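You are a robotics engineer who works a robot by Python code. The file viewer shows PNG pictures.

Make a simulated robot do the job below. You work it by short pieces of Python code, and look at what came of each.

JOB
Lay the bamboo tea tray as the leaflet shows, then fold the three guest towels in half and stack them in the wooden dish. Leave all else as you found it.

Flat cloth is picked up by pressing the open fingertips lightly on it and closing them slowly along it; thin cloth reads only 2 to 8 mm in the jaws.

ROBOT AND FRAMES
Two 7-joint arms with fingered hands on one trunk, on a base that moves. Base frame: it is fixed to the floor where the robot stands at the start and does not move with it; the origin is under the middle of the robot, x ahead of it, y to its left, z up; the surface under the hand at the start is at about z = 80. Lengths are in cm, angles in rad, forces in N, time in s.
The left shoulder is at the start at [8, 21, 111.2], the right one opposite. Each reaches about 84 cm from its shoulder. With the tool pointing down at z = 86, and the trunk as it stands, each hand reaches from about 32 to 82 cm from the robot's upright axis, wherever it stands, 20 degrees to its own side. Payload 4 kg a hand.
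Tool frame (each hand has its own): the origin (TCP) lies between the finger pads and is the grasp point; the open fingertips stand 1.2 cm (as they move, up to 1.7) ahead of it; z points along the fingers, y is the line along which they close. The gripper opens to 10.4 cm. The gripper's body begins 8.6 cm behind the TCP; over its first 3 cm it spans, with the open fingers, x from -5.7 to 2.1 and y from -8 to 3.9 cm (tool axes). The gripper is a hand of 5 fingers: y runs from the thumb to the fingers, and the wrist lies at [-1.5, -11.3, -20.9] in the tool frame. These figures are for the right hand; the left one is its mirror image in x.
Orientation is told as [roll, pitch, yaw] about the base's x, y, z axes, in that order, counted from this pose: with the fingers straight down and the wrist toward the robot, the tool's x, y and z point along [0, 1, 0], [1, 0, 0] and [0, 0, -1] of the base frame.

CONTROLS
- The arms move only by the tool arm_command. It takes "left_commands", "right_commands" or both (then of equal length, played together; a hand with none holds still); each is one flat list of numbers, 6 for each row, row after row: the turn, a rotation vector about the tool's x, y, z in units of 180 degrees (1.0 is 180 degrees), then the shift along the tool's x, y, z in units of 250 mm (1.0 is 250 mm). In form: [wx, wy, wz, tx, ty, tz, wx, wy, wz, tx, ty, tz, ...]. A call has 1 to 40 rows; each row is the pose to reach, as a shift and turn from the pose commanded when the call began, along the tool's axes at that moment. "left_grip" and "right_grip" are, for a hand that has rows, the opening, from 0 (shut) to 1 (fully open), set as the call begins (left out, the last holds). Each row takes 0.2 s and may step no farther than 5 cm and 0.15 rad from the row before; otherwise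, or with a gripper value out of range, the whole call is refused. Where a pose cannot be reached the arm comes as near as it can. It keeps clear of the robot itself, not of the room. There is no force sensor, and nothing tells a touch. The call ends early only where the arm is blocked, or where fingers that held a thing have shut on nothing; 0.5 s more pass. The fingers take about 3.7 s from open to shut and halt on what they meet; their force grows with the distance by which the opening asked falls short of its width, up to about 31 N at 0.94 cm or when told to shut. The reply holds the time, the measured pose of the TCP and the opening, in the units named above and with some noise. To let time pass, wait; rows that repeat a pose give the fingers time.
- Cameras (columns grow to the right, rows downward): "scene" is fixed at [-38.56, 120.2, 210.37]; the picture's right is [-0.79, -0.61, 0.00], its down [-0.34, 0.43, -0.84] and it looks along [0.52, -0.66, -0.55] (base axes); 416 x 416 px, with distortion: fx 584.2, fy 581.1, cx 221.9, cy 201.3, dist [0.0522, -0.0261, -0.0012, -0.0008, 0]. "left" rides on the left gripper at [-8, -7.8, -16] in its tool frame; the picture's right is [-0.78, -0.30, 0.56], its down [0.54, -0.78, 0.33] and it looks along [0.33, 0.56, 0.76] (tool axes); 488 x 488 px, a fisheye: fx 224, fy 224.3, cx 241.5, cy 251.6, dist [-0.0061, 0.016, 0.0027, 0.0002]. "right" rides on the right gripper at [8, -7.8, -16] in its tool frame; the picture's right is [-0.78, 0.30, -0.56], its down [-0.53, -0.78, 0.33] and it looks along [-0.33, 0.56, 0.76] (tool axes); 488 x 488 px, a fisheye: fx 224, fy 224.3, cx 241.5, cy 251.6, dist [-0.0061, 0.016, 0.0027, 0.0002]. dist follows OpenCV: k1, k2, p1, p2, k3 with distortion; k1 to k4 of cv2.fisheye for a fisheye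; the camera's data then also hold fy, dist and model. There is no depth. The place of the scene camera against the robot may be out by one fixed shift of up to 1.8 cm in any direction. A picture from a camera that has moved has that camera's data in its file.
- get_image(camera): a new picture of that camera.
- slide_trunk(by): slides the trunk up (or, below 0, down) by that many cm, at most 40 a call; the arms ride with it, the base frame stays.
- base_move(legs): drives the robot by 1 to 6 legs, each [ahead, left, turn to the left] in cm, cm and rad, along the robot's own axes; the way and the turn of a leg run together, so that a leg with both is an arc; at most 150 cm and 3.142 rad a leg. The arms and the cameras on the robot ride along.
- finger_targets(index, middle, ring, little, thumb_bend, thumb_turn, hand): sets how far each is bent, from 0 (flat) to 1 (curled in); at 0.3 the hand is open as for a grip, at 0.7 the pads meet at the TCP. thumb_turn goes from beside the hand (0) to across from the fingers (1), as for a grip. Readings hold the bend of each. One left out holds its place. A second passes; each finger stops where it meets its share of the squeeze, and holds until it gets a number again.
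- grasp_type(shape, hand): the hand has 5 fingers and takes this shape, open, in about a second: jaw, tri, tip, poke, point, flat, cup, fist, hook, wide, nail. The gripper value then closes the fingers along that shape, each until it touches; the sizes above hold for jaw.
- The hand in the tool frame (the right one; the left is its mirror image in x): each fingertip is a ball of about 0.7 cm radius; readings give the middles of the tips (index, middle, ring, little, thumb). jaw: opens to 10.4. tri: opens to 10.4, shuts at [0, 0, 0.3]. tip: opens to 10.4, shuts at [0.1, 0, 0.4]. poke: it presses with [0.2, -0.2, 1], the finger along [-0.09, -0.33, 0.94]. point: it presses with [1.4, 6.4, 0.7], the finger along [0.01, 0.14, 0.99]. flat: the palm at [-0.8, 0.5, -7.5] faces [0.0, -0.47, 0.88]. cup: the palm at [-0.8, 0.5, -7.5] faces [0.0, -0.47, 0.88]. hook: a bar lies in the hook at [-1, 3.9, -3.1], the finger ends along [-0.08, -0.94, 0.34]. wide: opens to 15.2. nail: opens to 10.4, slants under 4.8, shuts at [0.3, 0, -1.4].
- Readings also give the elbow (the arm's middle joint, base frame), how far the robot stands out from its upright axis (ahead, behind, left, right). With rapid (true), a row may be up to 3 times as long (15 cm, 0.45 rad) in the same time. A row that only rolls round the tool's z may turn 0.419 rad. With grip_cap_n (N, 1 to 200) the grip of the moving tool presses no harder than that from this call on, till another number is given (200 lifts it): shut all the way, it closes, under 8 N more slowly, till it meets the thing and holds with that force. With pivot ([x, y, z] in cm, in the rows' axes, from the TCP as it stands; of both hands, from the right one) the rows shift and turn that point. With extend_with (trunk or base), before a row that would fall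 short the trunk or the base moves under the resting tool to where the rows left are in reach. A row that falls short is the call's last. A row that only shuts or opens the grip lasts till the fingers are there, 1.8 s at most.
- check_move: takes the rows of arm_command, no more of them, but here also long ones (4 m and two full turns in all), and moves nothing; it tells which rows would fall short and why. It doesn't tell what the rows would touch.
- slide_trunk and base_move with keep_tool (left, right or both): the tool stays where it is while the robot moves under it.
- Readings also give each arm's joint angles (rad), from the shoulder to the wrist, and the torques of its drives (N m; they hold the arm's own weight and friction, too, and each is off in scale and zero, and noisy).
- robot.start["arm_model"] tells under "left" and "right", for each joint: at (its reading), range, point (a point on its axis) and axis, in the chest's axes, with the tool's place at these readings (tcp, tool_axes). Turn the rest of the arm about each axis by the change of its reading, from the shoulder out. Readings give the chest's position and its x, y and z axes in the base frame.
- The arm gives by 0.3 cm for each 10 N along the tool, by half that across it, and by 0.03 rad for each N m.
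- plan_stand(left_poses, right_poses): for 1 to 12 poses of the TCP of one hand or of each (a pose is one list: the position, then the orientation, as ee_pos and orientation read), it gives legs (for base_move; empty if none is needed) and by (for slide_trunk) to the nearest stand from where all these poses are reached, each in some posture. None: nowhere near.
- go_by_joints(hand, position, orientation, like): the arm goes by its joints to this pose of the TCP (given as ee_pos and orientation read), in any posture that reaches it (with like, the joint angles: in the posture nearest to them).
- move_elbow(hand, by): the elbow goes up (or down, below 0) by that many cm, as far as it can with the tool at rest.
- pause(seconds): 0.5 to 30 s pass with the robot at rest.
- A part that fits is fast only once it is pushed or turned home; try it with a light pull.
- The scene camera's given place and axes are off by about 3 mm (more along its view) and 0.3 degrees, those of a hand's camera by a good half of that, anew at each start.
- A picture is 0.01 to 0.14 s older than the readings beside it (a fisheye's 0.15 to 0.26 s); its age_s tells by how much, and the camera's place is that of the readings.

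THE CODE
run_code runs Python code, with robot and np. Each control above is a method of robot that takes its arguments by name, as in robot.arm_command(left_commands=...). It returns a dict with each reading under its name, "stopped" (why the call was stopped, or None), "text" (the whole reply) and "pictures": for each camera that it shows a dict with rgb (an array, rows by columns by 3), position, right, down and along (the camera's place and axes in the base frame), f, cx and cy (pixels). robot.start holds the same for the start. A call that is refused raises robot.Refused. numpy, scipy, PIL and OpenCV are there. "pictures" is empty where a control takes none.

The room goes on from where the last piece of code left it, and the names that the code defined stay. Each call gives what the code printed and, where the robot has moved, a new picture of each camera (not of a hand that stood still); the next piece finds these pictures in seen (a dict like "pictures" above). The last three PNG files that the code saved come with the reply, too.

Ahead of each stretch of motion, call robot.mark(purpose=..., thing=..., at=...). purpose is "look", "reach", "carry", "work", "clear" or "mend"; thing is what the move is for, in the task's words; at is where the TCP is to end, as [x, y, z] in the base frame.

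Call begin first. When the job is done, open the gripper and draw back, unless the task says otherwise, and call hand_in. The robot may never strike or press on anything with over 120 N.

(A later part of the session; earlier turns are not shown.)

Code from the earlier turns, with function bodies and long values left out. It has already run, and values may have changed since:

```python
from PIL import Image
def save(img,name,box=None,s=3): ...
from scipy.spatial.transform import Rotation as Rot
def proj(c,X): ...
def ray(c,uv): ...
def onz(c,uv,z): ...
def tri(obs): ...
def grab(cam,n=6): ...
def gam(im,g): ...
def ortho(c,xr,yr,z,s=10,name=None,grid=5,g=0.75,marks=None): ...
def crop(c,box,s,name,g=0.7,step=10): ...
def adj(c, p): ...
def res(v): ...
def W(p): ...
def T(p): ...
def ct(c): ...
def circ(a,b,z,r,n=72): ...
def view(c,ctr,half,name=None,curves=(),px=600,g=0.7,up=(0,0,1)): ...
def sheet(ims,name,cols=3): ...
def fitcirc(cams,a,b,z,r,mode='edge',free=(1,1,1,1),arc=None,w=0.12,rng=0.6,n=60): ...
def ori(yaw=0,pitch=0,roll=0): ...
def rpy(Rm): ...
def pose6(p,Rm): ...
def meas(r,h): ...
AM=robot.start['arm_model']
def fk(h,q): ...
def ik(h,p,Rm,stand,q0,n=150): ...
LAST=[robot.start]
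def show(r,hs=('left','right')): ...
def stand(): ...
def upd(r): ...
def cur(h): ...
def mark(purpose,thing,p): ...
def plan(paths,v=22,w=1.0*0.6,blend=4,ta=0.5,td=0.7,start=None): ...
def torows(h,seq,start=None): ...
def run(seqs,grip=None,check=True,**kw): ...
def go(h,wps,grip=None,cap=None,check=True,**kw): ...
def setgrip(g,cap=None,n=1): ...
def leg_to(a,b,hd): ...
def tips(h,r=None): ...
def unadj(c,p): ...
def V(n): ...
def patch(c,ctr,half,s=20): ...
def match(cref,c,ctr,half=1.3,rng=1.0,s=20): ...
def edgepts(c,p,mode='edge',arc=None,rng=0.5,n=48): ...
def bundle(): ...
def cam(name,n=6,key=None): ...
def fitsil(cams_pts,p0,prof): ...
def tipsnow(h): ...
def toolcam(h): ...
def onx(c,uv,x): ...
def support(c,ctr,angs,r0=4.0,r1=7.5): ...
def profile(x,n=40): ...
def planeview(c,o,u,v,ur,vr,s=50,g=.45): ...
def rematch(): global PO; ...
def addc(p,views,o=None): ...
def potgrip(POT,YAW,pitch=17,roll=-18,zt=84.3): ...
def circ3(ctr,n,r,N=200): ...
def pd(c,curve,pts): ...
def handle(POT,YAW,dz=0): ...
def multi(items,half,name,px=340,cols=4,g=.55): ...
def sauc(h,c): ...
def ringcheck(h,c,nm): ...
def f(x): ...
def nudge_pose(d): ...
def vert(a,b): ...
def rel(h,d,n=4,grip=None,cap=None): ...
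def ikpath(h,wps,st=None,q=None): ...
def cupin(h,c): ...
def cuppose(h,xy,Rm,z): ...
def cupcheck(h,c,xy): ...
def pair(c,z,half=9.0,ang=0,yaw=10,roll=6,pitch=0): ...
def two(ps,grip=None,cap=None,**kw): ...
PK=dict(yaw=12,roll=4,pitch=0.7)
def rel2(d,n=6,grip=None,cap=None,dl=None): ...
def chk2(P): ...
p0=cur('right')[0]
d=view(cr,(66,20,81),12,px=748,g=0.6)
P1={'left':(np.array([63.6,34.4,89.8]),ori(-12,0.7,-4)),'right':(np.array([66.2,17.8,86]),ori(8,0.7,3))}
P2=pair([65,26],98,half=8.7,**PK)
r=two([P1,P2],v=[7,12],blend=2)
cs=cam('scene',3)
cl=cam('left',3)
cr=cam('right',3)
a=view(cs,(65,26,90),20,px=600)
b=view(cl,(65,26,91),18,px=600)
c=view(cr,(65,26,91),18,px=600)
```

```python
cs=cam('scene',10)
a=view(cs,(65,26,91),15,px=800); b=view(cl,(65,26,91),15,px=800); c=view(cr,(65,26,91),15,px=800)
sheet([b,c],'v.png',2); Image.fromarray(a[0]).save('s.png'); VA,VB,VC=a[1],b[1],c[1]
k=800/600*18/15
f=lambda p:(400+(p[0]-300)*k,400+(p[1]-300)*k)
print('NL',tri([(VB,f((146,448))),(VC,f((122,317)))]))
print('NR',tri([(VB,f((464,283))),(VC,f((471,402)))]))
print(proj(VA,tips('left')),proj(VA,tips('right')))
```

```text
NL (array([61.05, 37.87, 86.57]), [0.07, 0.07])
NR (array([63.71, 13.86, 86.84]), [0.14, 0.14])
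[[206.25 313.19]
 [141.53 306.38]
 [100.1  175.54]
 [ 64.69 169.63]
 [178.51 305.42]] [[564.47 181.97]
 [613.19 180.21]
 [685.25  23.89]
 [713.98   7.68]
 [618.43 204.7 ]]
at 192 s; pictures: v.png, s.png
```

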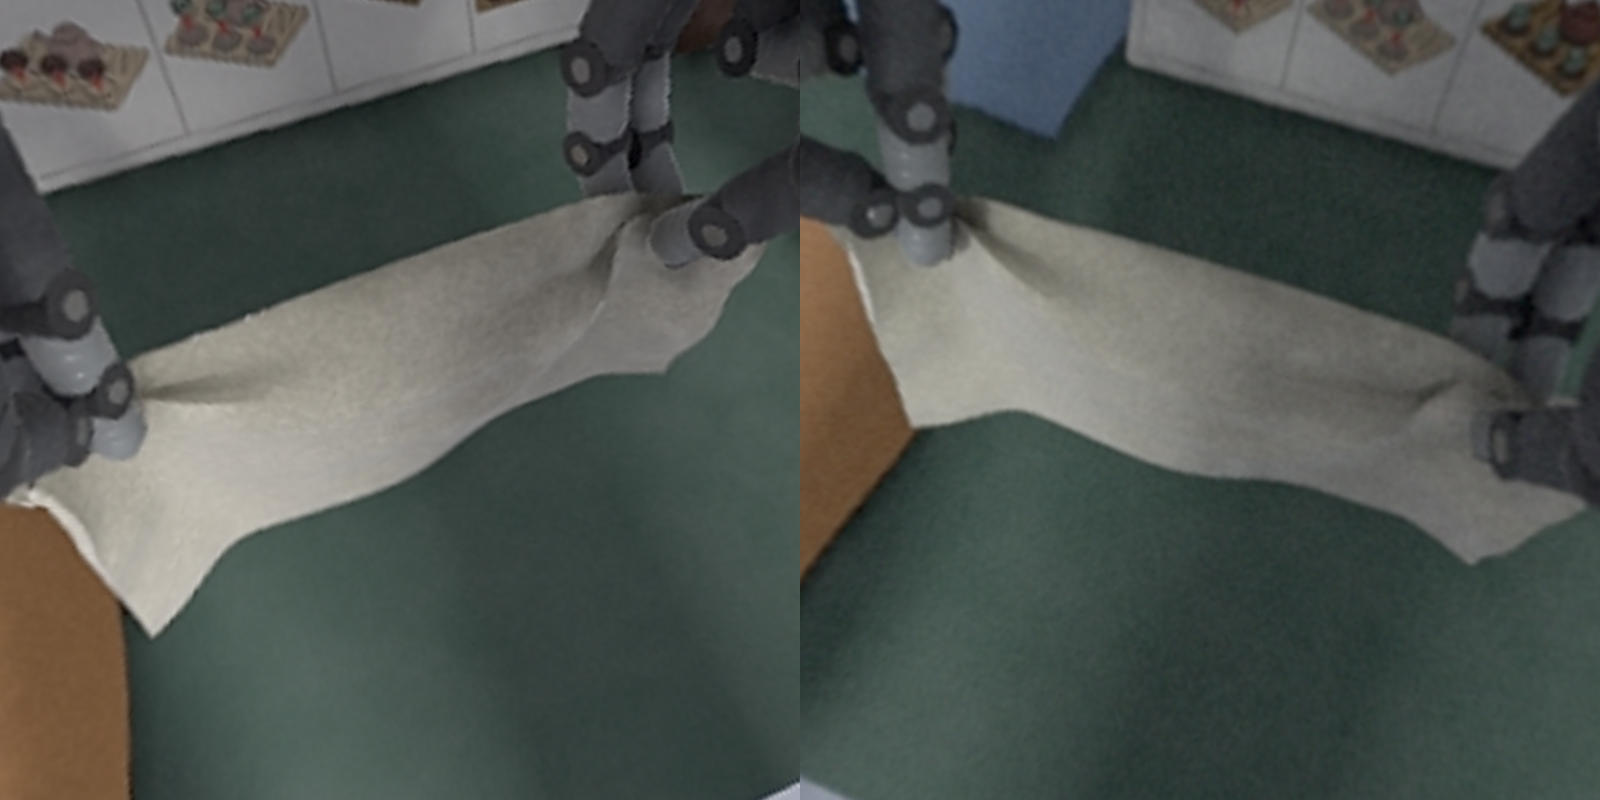

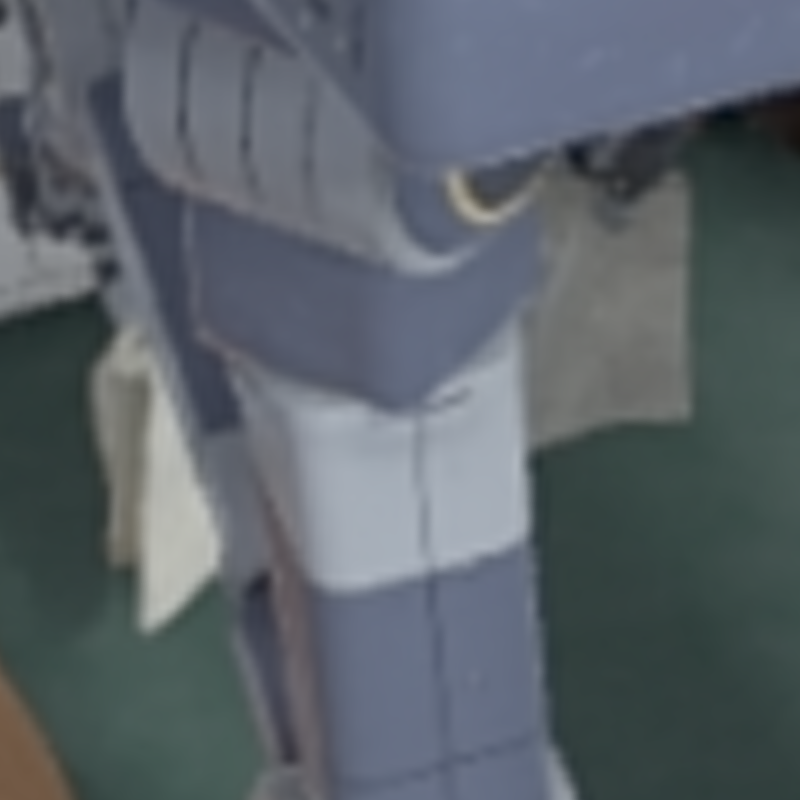

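```python
d=ray(VA,(110,568))[0]; t=(37.7-VA['position'][1])/d[1]; print('far-left',VA['position']+t*d)
d=ray(VA,(145,635))[0]; t=(37.87-VA['position'][1])/d[1]; print('near-left',VA['position']+t*d)
print(leg_to(39.5,-14.5,0))
```

```text
far-left [65.52 37.7  86.5 ]
near-left [61.77 37.87 86.1 ]
[17.086972479000536, -36.312763484522044, 0.0023382842853211794]
at 192 s; pictures: none, as the robot has not moved
```

```python
def simlay(st,path,half=8.7,start=None):
    s0=stand(); off=np.array([st[0]-s0[0],st[1]-s0[1],st[3]-s0[3]])
    for h in ('left','right'):
        q=np.array(LAST[0][h+'_joint angles']); p0,R0_=cur(h); p0=p0+off
        for c in path:
            p,Rm=c[h]
            for t in np.linspace(0,1,8)[1:]:
                q,e,el,wr=ik(h,p0+(p-p0)*t,Rot.from_rotvec(Rot.from_matrix(Rm@R0_.T).as_rotvec()*t).as_matrix()@R0_,st,q)
            p0,R0_=p,Rm; print(h,p,'err',e,'q',q.round(2),'el',el.round(1),'wr',wr.round(1))
BD=-18.6
LAY=[pair([a,BD],z,half=8.7,**PK) for a,z in [(82.5,95.5),(88,92),(95,89),(99,86.8),(101.7,83.2)]]
simlay((39.5,-14.5,0,131.2),LAY)
print(AM['left']['range'])
```

```text
left [82.5 -9.9 95.5] err 0.0 q [-1.18  0.13  0.8   1.93 -0.13 -1.36  0.14] el [ 47.    3.8 101.3] wr [ 71.8  -4.6 116.1]
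left [88.  -9.9 92. ] err 0.0 q [-1.06  0.28  0.84  1.68 -0.14 -1.21 -0.01] el [ 49.5  -0.1 102. ] wr [ 77.3  -4.6 112.6]
left [95.  -9.9 89. ] err 0.0 q [-0.86  0.49  0.83  1.35 -0.18 -1.06 -0.18] el [ 54.7  -4.1 104.1] wr [ 84.3  -4.6 109.6]
left [99.  -9.9 86.8] err 0.0 q [-0.73  0.6   0.82  1.12 -0.21 -0.94 -0.24] el [ 58.3  -5.  105.8] wr [ 88.3  -4.6 107.4]
left [101.7  -9.9  83.2] err 0.0 q [-0.62  0.68  0.8   0.87 -0.24 -0.78 -0.28] el [ 61.1  -4.8 107.1] wr [ 91.   -4.6 103.8]
right [ 82.5 -27.3  95.5] err 0.0 q [ 1.08  0.04 -1.21  2.01  0.14 -1.37 -0.02] el [ 45.9 -36.6 101.3] wr [ 71.8 -32.6 116.1]
right [ 88.  -27.3  92. ] err 0.0 q [ 0.9   0.3  -1.18  1.75  0.26 -1.19  0.16] el [ 50.9 -42.8 102.4] wr [ 77.3 -32.6 112.6]
right [ 95.  -27.3  89. ] err 0.0 q [ 0.66  0.53 -1.1   1.42  0.38 -1.01  0.25] el [ 57.5 -45.5 104.9] wr [ 84.3 -32.6 109.6]
right [ 99.  -27.3  86.8] err 0.0 q [ 0.53  0.63 -1.06  1.19  0.46 -0.89  0.25] el [ 61.1 -45.5 106.6] wr [ 88.3 -32.6 107.4]
right [101.7 -27.3  83.2] err 0.0 q [ 0.42  0.7  -1.03  0.94  0.54 -0.73  0.21] el [ 63.6 -44.4 107.7] wr [ 91.  -32.6 103.8]
[[-1.8675, 1.8675], [-1.15192, 2.16421], [-2.56563, 2.56563], [0.03491, 2.56563], [-2.86234, 2.86234], [-2.00713, 2.00713], [-3.00197, 3.00197]]
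at 192 s; pictures: none, as the robot has not moved
```

```python
mark('carry','cream guest towel',[82,-19,98])
r=upd(robot.base_move(legs=[leg_to(39.5,-14.5,0)])); show(r); print(stand(), r['stopped'])
print(r['left_fingertips'],r['right_fingertips'])
cs=cam('scene',4); cl=cam('left',3); cr=cam('right',3)
a=view(cs,(90,-14,86),24,px=600); b=view(cl,(90,-16,85),24,px=600); c=view(cr,(90,-16,85),24,px=600)
sheet([a,b,c],'v.png',3)
o1=ortho(cl,(78,114),(-38,4),85.5,s=18,grid=5); o2=ortho(cr,(78,114),(-38,4),85.5,s=18,grid=5)
sheet([o1,o2],'o.png',2)
```

```text
t 195.0 stopped: None
left [81.96 -2.49 98.02] yaw -12.3 pitch 0.6 roll -4.0 gap 0.0 elbow [ 46.7    4.32 101.2 ] q [-1.025, 0.075, 0.932, 2.082, 0.08, -1.482, -0.094]
right [ 82.   -19.89  97.85] yaw 11.8 pitch 0.2 roll 4.2 gap 1.22 elbow [ 52.81 -42.48 102.4 ] q [0.641, 0.304, -1.227, 1.998, 0.07, -1.473, 0.494]
(np.float64(39.26528459381391), np.float64(-14.468774162547415), np.float64(-0.13397382085066756), 131.19) None
[[-0.71, -0.59, 0.12], [1.42, 0.94, 0.42], [2.47, -0.37, -6.56], [3.7, -0.5, -7.18], [0.18, 0.06, 0.03]] [[0.81, 1.79, 0.33], [-0.91, 1.0, 0.4], [-2.54, -0.33, -6.58], [-3.59, -0.65, -7.11], [0.21, -0.68, 0.2]]
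at 196 s; pictures: scene, right, left, v.png, o.png
```

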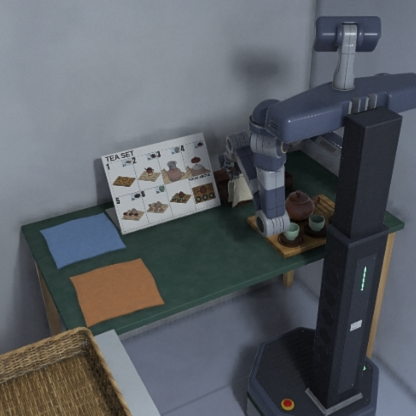

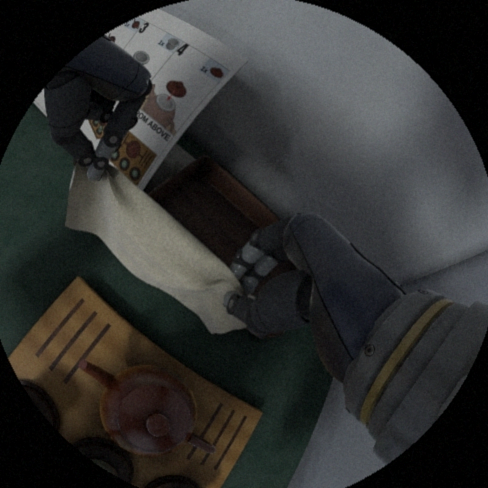

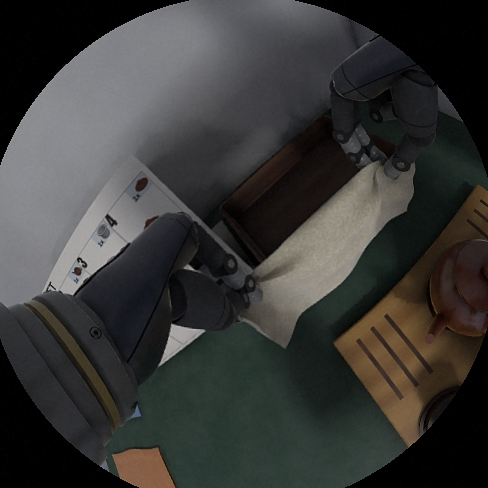

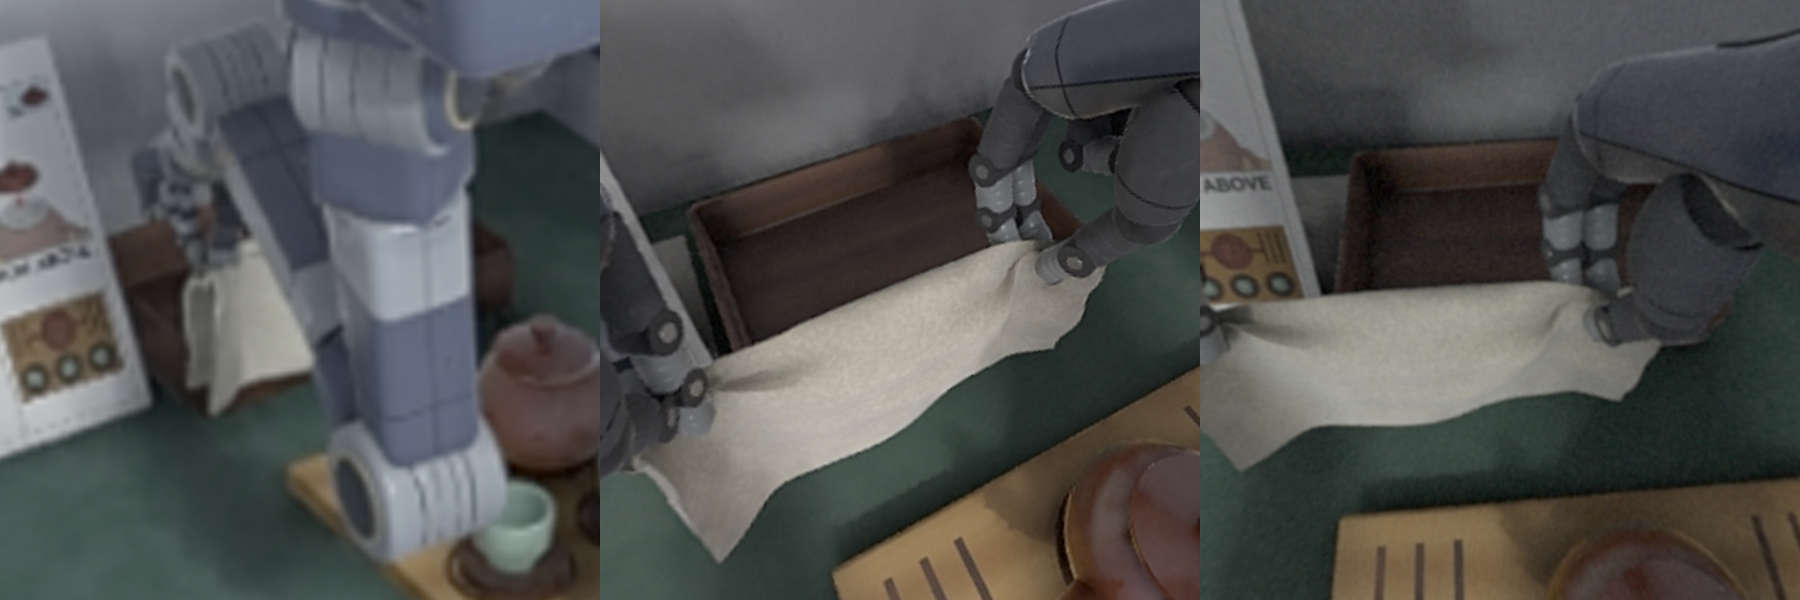

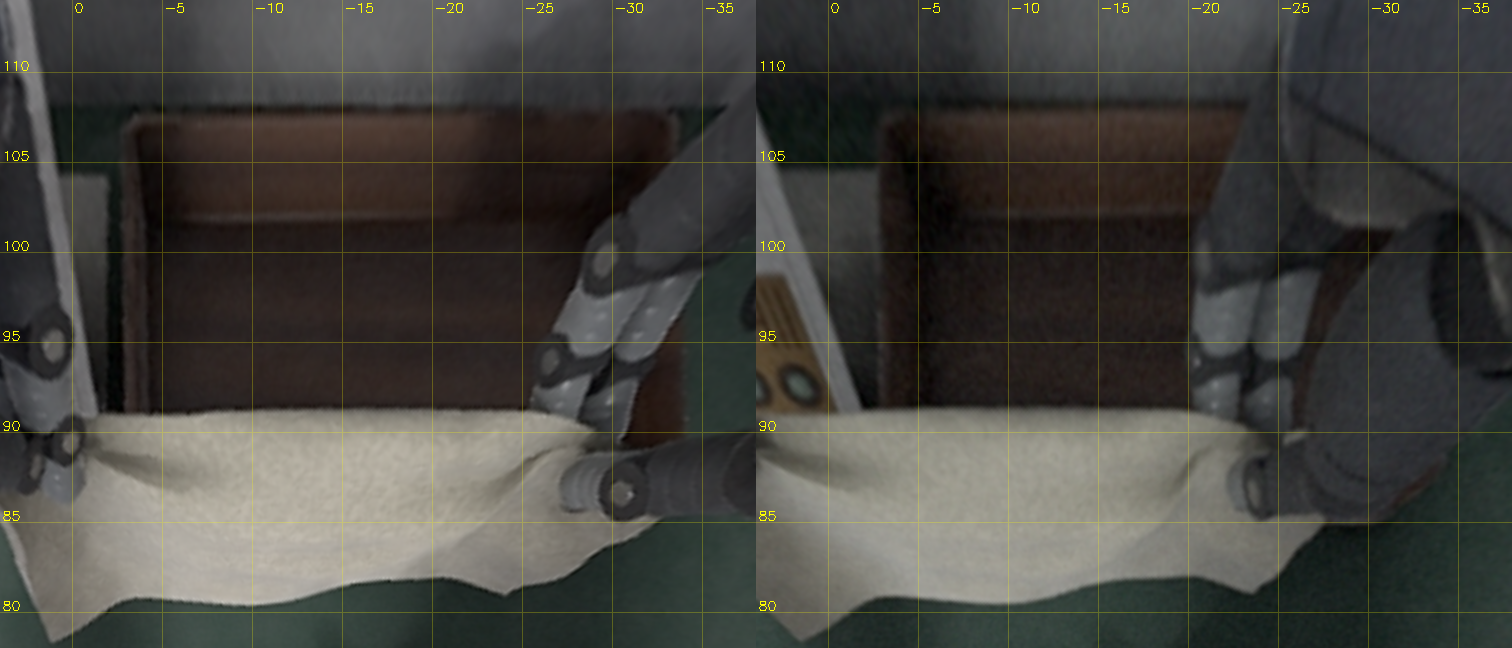

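```python
print(tri([(cl,(134,156)),(cr,(248,62))]))
b=view(cl,(102,-1,98),14,px=700); c=view(cr,(100,-1,94),18,px=700)
sheet([b,c],'v.png',2); VB,VC=b[1],c[1]
```

```text
(array([107.82,  -0.39, 105.4 ]), [0.3, 0.3])
at 196 s; pictures: v.png
```

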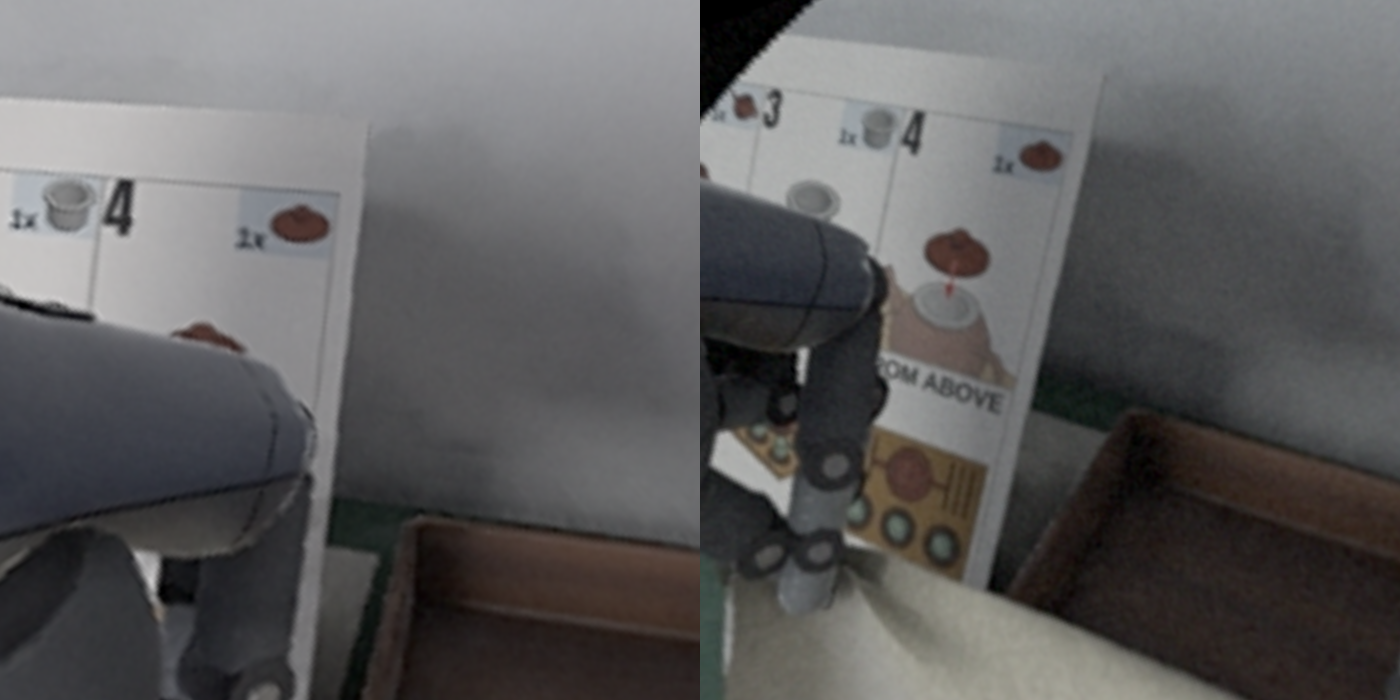

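```python
BD=-18.55
LAY=[pair([a,BD],z,half=8.7,**PK) for a,z in [(82.6,95.3),(88,93.2),(95,90.0),(99,86.8),(101.7,83.3)]]
mark('carry','cream guest towel',[101.7,BD-8.7,83.3])
r=two(LAY,v=[13,13,12,9,6],blend=3)
print(r['left_fingertips'],r['right_fingertips'])
def lookdish(z=81.6,n=4):
    global cs,cl,cr
    cs=cam('scene',n); cl=cam('left',n); cr=cam('right',n)
    a=view(cs,(97,-18,83),20,px=600,g=0.6); b=view(cl,(97,-18,82),17,px=600,g=0.6); c=view(cr,(97,-18,82),17,px=600,g=0.6)
    sheet([a,b,c],'v.png',3)
    o1=ortho(cl,(84,110),(-36,-1),z,s=22,grid=2,g=0.6); o2=ortho(cr,(84,110),(-36,-1),z,s=22,grid=2,g=0.6)
    sheet([o1,o2],'o.png',2)
lookdish()
```

```text
t 199.5 stopped: None
left [101.65  -9.9   83.29] yaw -12.3 pitch 0.7 roll -4.0 gap 0.0 elbow [ 60.67  -5.12 106.6 ] q [-0.614, 0.658, 0.798, 0.916, -0.204, -0.803, -0.302]
right [101.74 -27.19  83.36] yaw 12.0 pitch 1.0 roll 4.0 gap 1.22 elbow [ 63.3 -44.6 107.2] q [0.398, 0.682, -1.005, 0.97, 0.492, -0.745, 0.234]
[[-0.71, -0.59, 0.12], [1.42, 0.94, 0.42], [2.47, -0.37, -6.56], [3.7, -0.5, -7.18], [0.18, 0.06, 0.03]] [[0.81, 1.79, 0.33], [-0.91, 1.0, 0.4], [-2.54, -0.33, -6.58], [-3.59, -0.65, -7.11], [0.21, -0.68, 0.2]]
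at 199 s; pictures: scene, right, left, v.png, o.png
```

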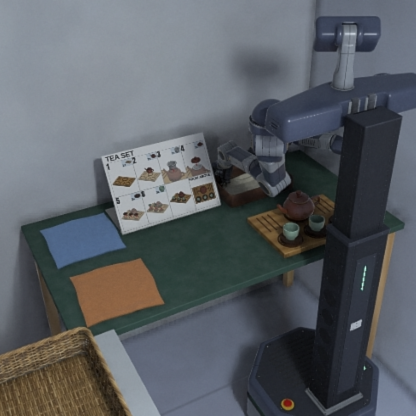

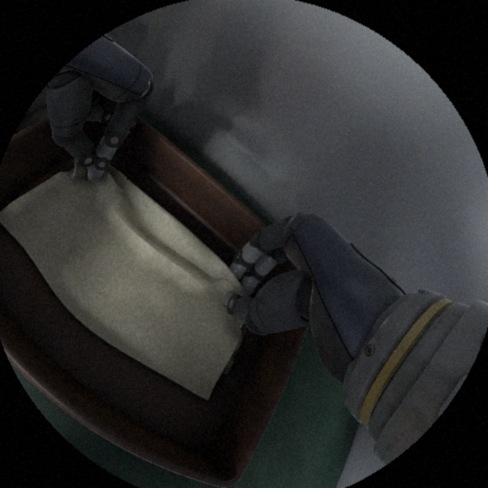

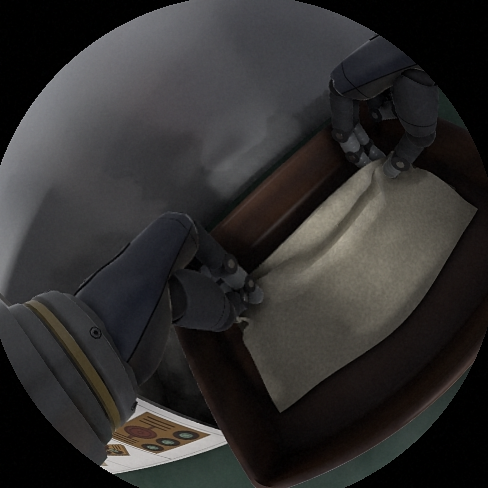

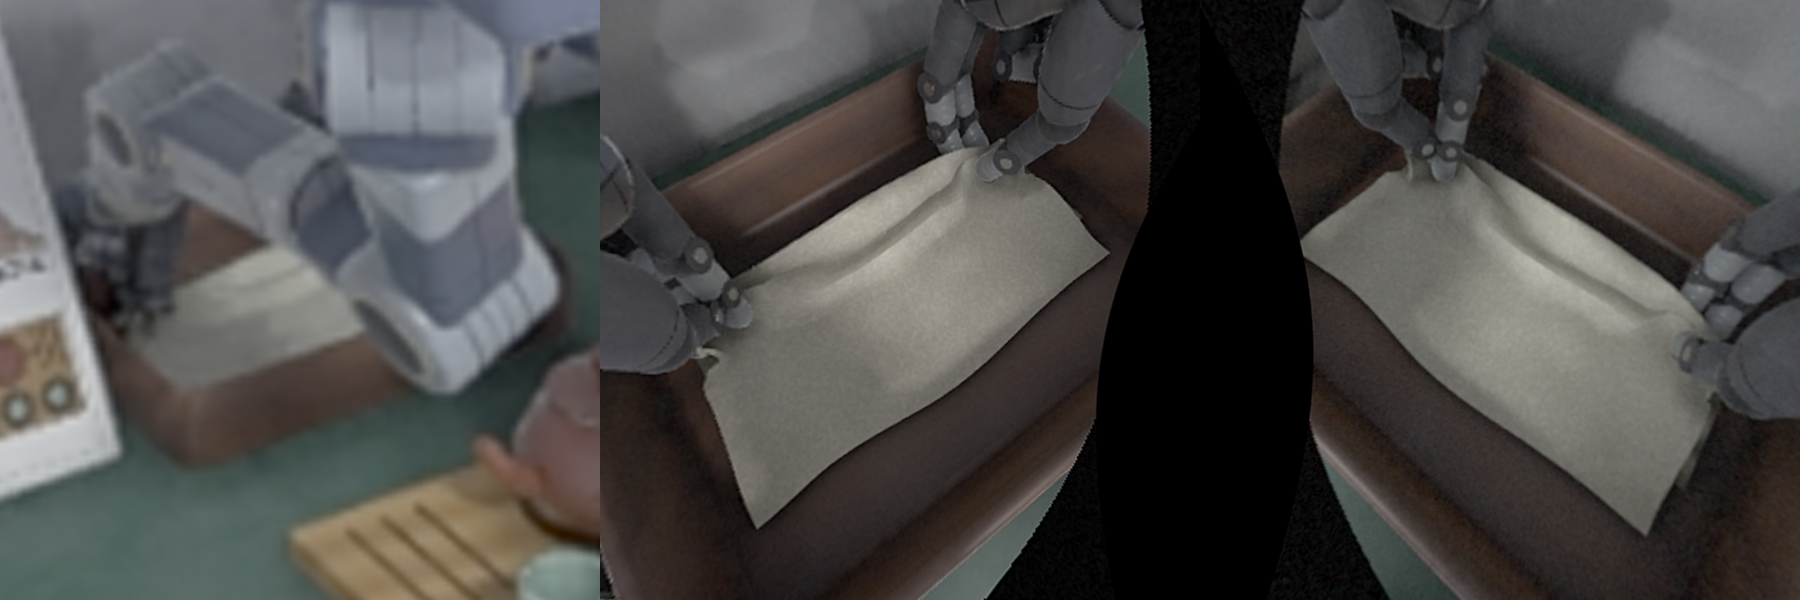

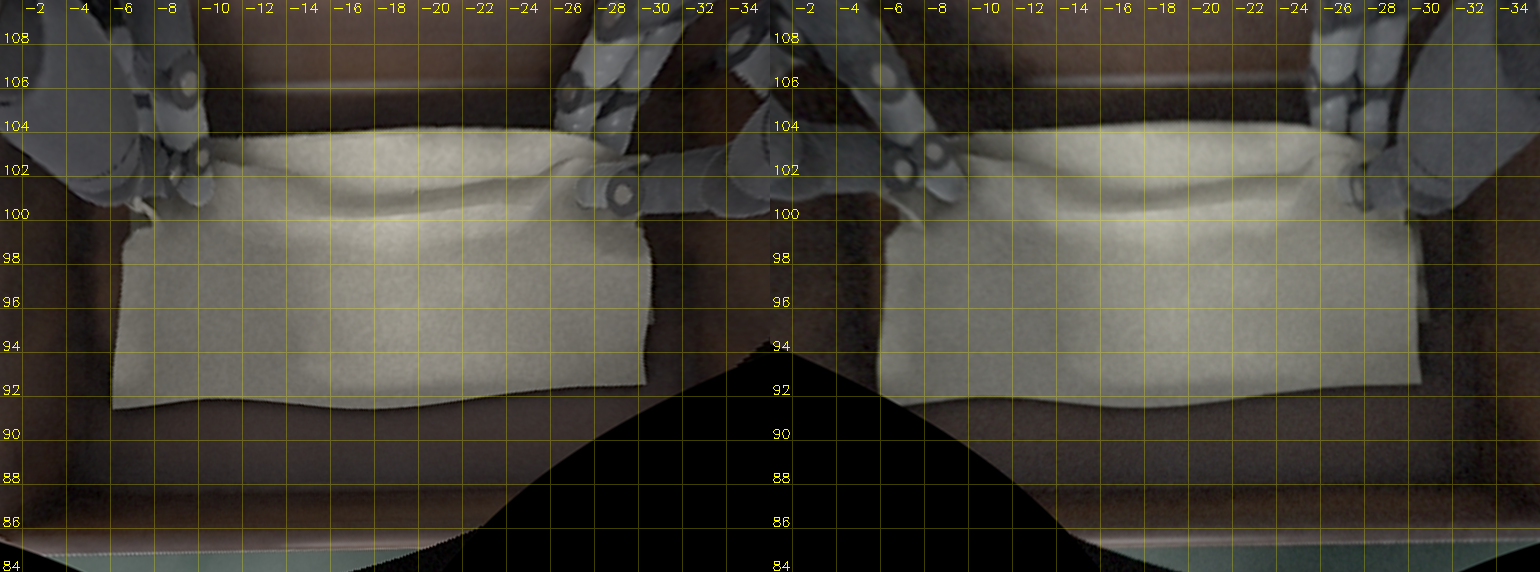

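```python
def release(a,z,half=8.7,bd=None,op=3.4,top=(99,94),da=0.5,pk=None):
    bd=BD if bd is None else bd; pk=pk or PK
    seq=plan({h:[pair([x,bd],y,half=half,**pk)[h] for x,y in [(a+da,z+1.0),(a+da,z+5),top]] for h in ('left','right')},v=[1.6,8,14],blend=1.5,ta=0.6)
    seq={h:[cur(h)]*2+seq[h] for h in seq}
    r=run(seq,{'left':op/10.4,'right':op/10.4}); show(r); return r
mark('clear','cream guest towel',[99,BD-8.7,94])
r=release(101.7,83.3)
lookdish()
```

```text
t 203.0 stopped: None
left [98.95 -9.83 94.01] yaw -11.8 pitch 0.7 roll -3.9 gap 3.5 elbow [ 59.06  -6.68 106.51] q [-0.744, 0.653, 0.798, 1.325, -0.237, -1.162, -0.25]
right [ 99.03 -27.32  94.  ] yaw 11.9 pitch 0.9 roll 4.0 gap 3.37 elbow [ 62.45 -46.92 107.7 ] q [0.531, 0.707, -1.018, 1.368, 0.471, -1.096, 0.311]
at 203 s; pictures: scene, right, left, v.png, o.png
```

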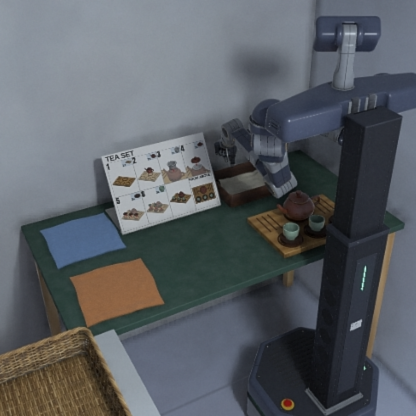

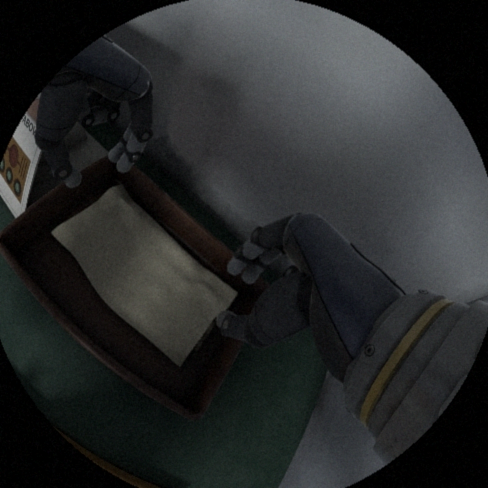

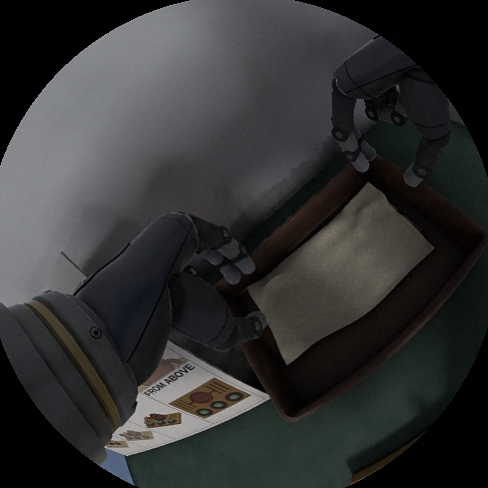

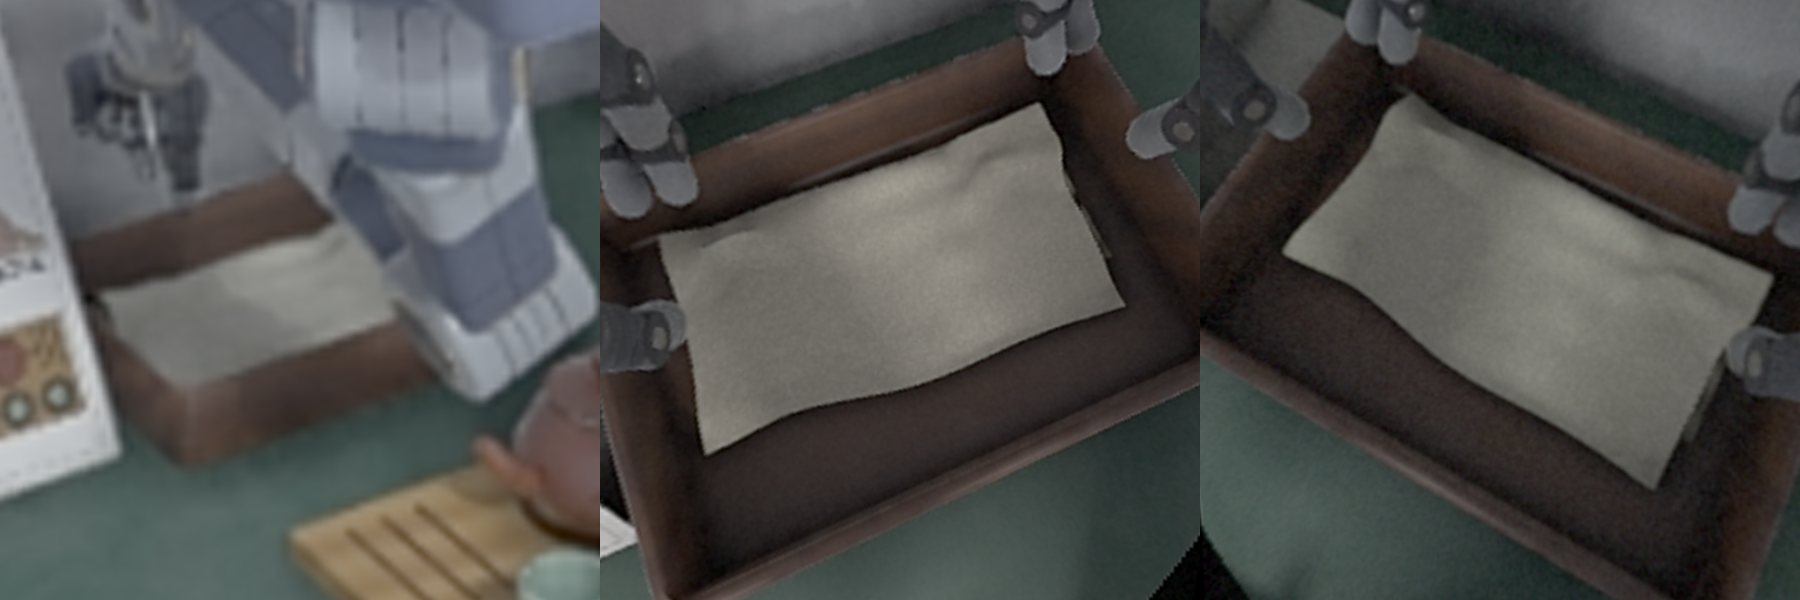

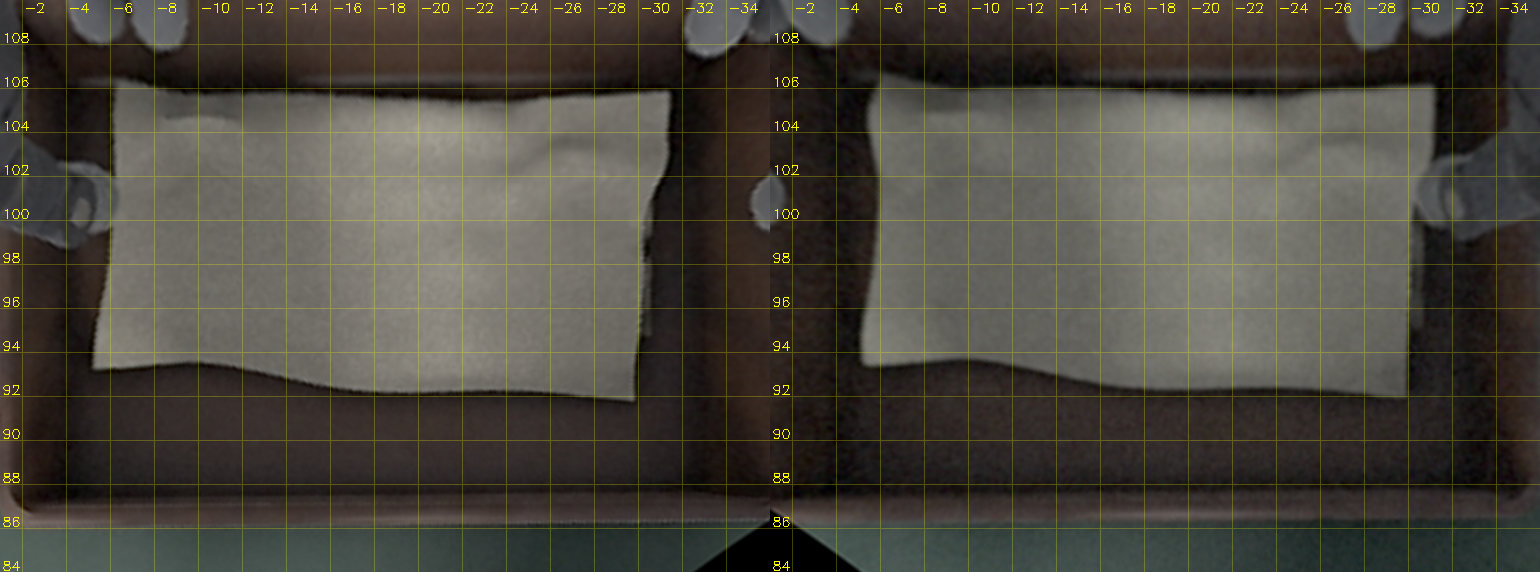

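```python
cl=cam('left',10); cr=cam('right',10)
b=view(cl,(98,-28,81.5),8,px=750,g=0.55); c=view(cr,(98,-28,81.5),8,px=750,g=0.55)
b2=view(cl,(99,-8,81.5),8,px=750,g=0.55); c2=view(cr,(99,-8,81.5),8,px=750,g=0.55)
sheet([b,c],'v.png',2); sheet([b2,c2],'w.png',2); VB,VC,VB2,VC2=b[1],c[1],b2[1],c2[1]
```

```text
at 203 s; pictures: v.png, w.png
```

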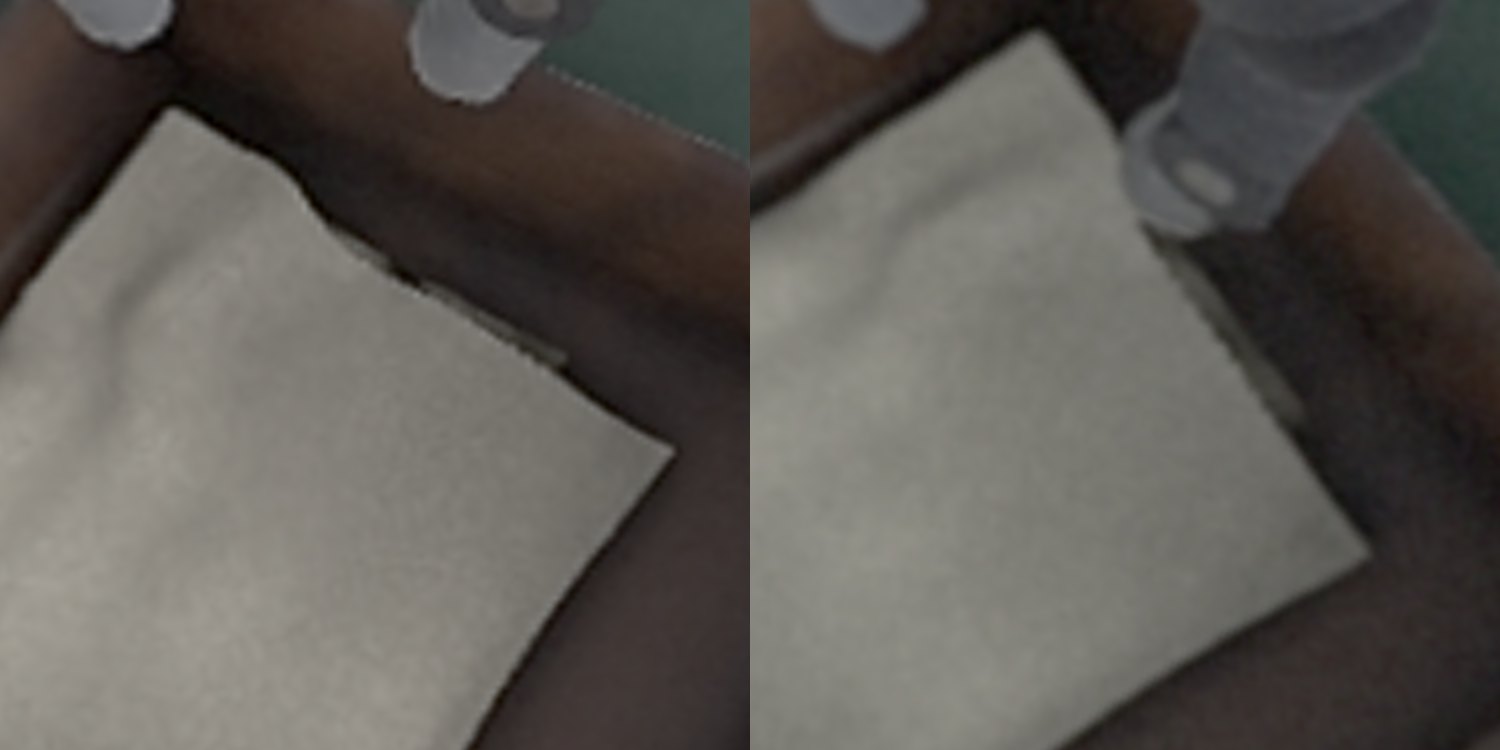

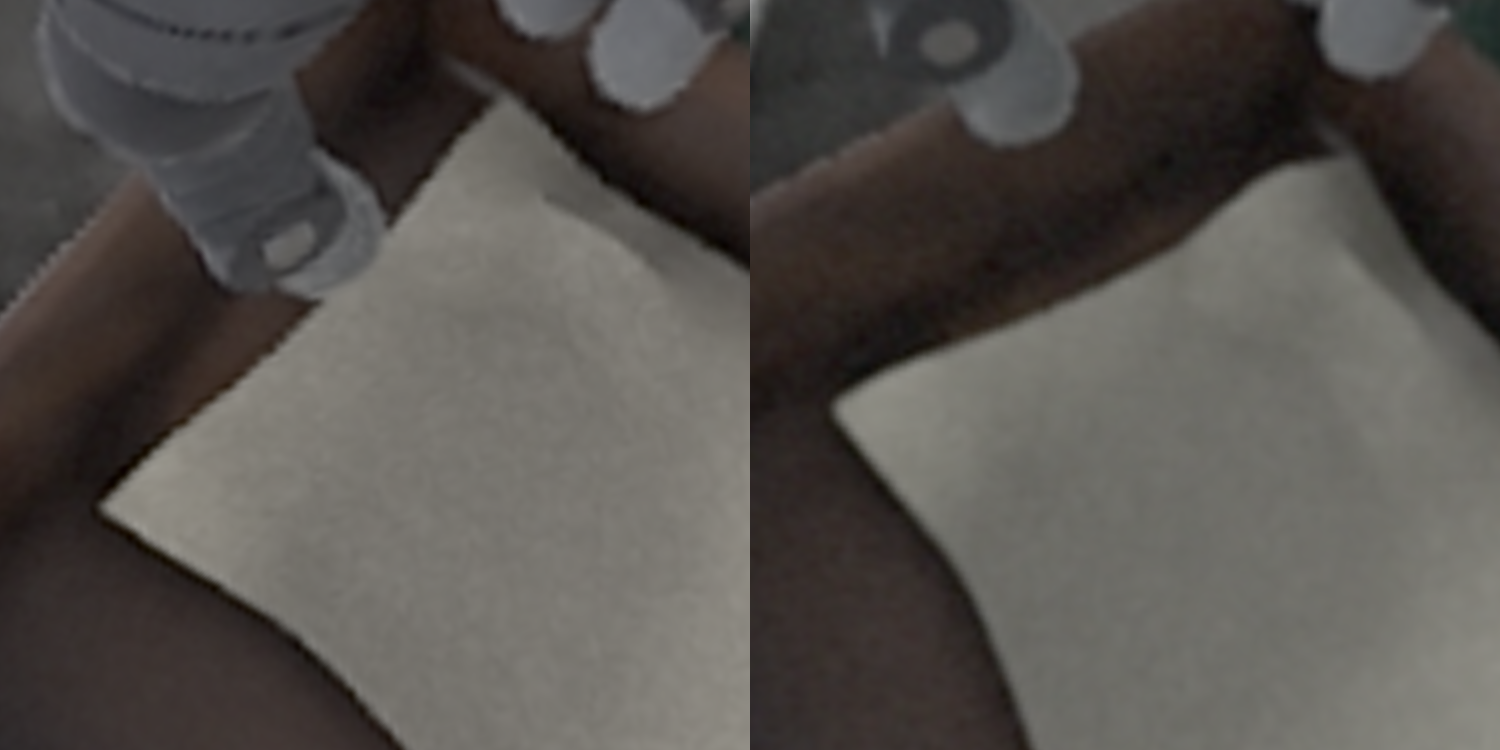

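```python
for n,p,q in [('top R',(677,452),(623,553)),('bot R',(569,358),(555,415)),('fold R',(172,104),(289,28))]: print(n,tri([(VB,p),(VC,q)]))
for n,p,q in [('top L',(97,508),(80,406)),('fold L',(505,93),(606,153))]: print(n,tri([(VB2,p),(VC2,q)]))
```

```text
top R (array([ 91.87, -30.08,  81.06]), [0.1, 0.1])
bot R (array([ 94.88, -30.56,  81.61]), [0.19, 0.19])
fold R (array([105.3 , -30.8 ,  82.85]), [0.11, 0.11])
top L (array([93.33, -5.12, 81.42]), [0.09, 0.09])
fold L (array([106.22,  -6.43,  82.17]), [0.14, 0.14])
at 203 s; pictures: none, as the robot has not moved
```

```python
Rn=ori(6,12,3); th=np.array([0.0,-3.7,0.32])
def tcp_for(pt,Rm,off): return np.asarray(pt,float)-Rm@off
p1=tcp_for([92.6,-28.0,85.5],Rn,th); p2=tcp_for([92.6,-28.0,81.85],Rn,th)
ikpath('right',[(p1,Rn),(p2,Rn)])
mark('mend','cream guest towel',p2)
r=go('right',[(p1,Rn),(p2,Rn)],grip=6/10.4,v=[12,5],blend=2)
print(p2,tips('right'),r['right_joint torques'])
cl=cam('left',4); cr=cam('right',4)
b=view(cl,(97,-27,81.5),9,px=700,g=0.55); c=view(cr,(97,-27,81.5),9,px=700,g=0.55); sheet([b,c],'v.png',2)
```

```text
right [ 96.13 -27.65  86.58] err 0.0 q [ 0.71  0.35 -1.09  1.4   0.09 -0.73  0.36] elbow [ 53.14 -42.85 102.81] wrist [ 81.06 -31.83 104.59]
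right [ 96.13 -27.65  82.93] err 0.0 q [ 0.69  0.34 -1.09  1.28  0.07 -0.61  0.38] elbow [ 52.99 -42.45 102.67] wrist [ 81.06 -31.83 100.94]
t 205.3 stopped: None
right [ 96.01 -27.6   82.94] yaw 6.1 pitch 11.5 roll 3.0 gap 5.84 elbow [ 52.97 -42.84 102.5 ] q [0.682, 0.326, -1.101, 1.306, 0.04, -0.635, 0.403]
[ 96.13 -27.65  82.93] [[ 99.48 -26.2   83.31]
 [ 99.79 -28.05  83.23]
 [ 94.48 -30.58  88.13]
 [ 94.39 -31.67  88.62]
 [ 92.32 -27.97  81.91]] [-0.06, 7.66, 1.07, 5.59, -0.3, 0.99, 0.02]
at 205 s; pictures: scene, right, v.png
```

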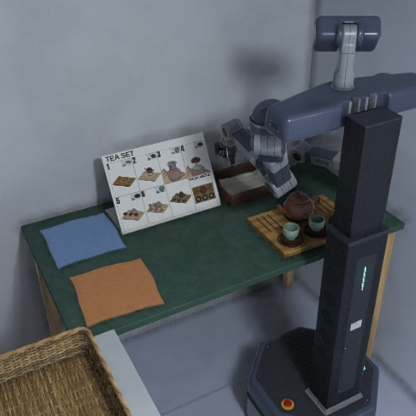

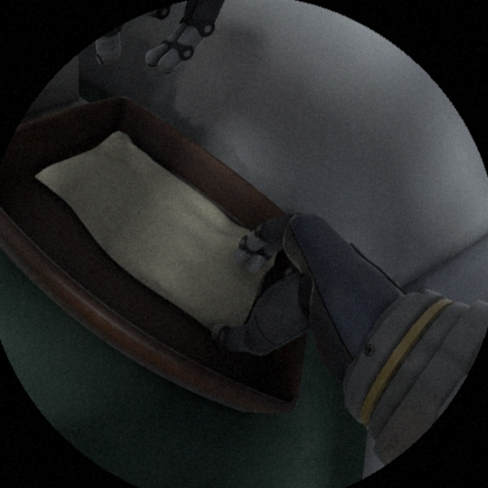

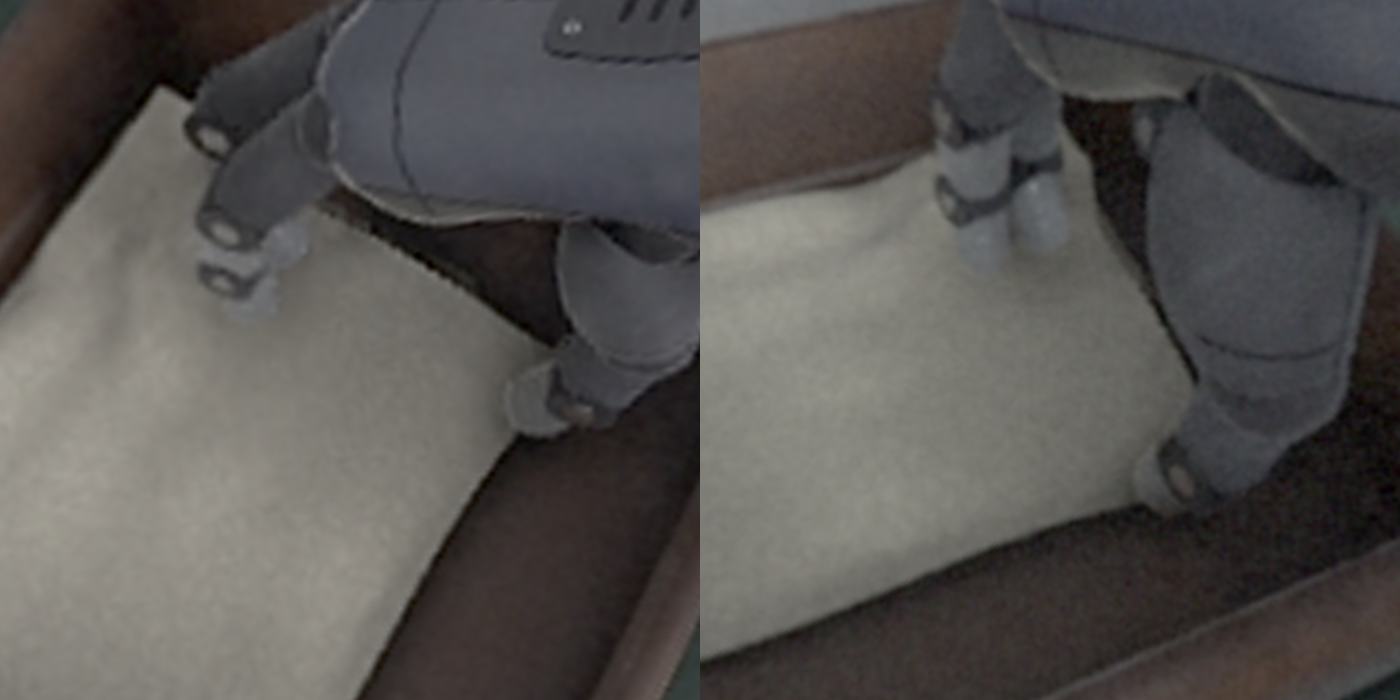

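```python
r=rel('right',[0.2,0,-0.25],n=2)
print(tips('right'),r['right_joint torques'])
```

```text
t 205.8 stopped: None
right [ 96.13 -27.64  82.85] yaw 6.1 pitch 11.4 roll 3.1 gap 5.87 elbow [ 53.14 -42.99 102.6 ] q [0.674, 0.335, -1.1, 1.295, 0.045, -0.634, 0.408]
[[ 99.61 -26.24  83.22]
 [ 99.92 -28.1   83.13]
 [ 94.62 -30.64  88.04]
 [ 94.53 -31.72  88.53]
 [ 92.42 -28.03  81.78]] [0.11, 7.55, 1.21, 4.58, -0.31, 0.89, -0.03]
at 206 s; pictures: scene
```

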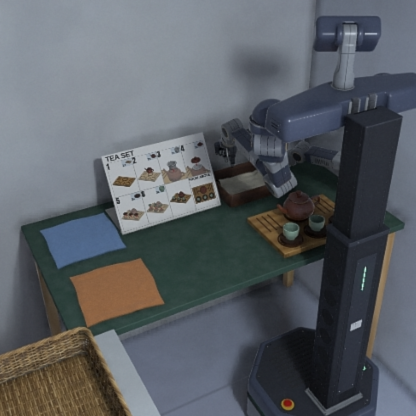

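```python
mark('mend','cream guest towel',[98.4,-27.7,82.8])
p,Rm=cur('right'); rows=[]
for d in [(0.1,0,-0.1),(0.4,-0.02,-0.1),(0.9,-0.05,-0.1),(1.4,-0.08,-0.1),(1.9,-0.1,-0.08),(2.2,-0.12,-0.05)]:
    rows+=[0,0,0]+[float(x) for x in Rm.T@np.array(d)/25]
r=upd(robot.arm_command(right_commands=rows)); show(r,('right',))
print(tips('right'),r['right_joint torques'])
cl=cam('left',4); cr=cam('right',4)
b=view(cl,(97,-27,81.5),9,px=700,g=0.55); c=view(cr,(97,-27,81.5),9,px=700,g=0.55); sheet([b,c],'v.png',2)
o1=ortho(cl,(84,110),(-36,-1),81.2,s=22,grid=2,g=0.6); o2=ortho(cr,(84,110),(-36,-1),81.2,s=22,grid=2,g=0.6)
sheet([o1,o2],'o.png',2)
```

```text
t 207.4 stopped: None
right [ 98.4  -27.71  82.78] yaw 6.1 pitch 11.4 roll 3.1 gap 5.87 elbow [ 55.87 -43.77 103.5 ] q [0.585, 0.424, -1.07, 1.204, 0.082, -0.613, 0.456]
[[101.87 -26.31  83.15]
 [102.18 -28.17  83.06]
 [ 96.88 -30.71  87.97]
 [ 96.8  -31.79  88.46]
 [ 94.69 -28.08  81.71]] [0.47, 8.79, 1.28, 4.19, -0.31, 0.84, -0.01]
at 207 s; pictures: scene, right, v.png, o.png
```

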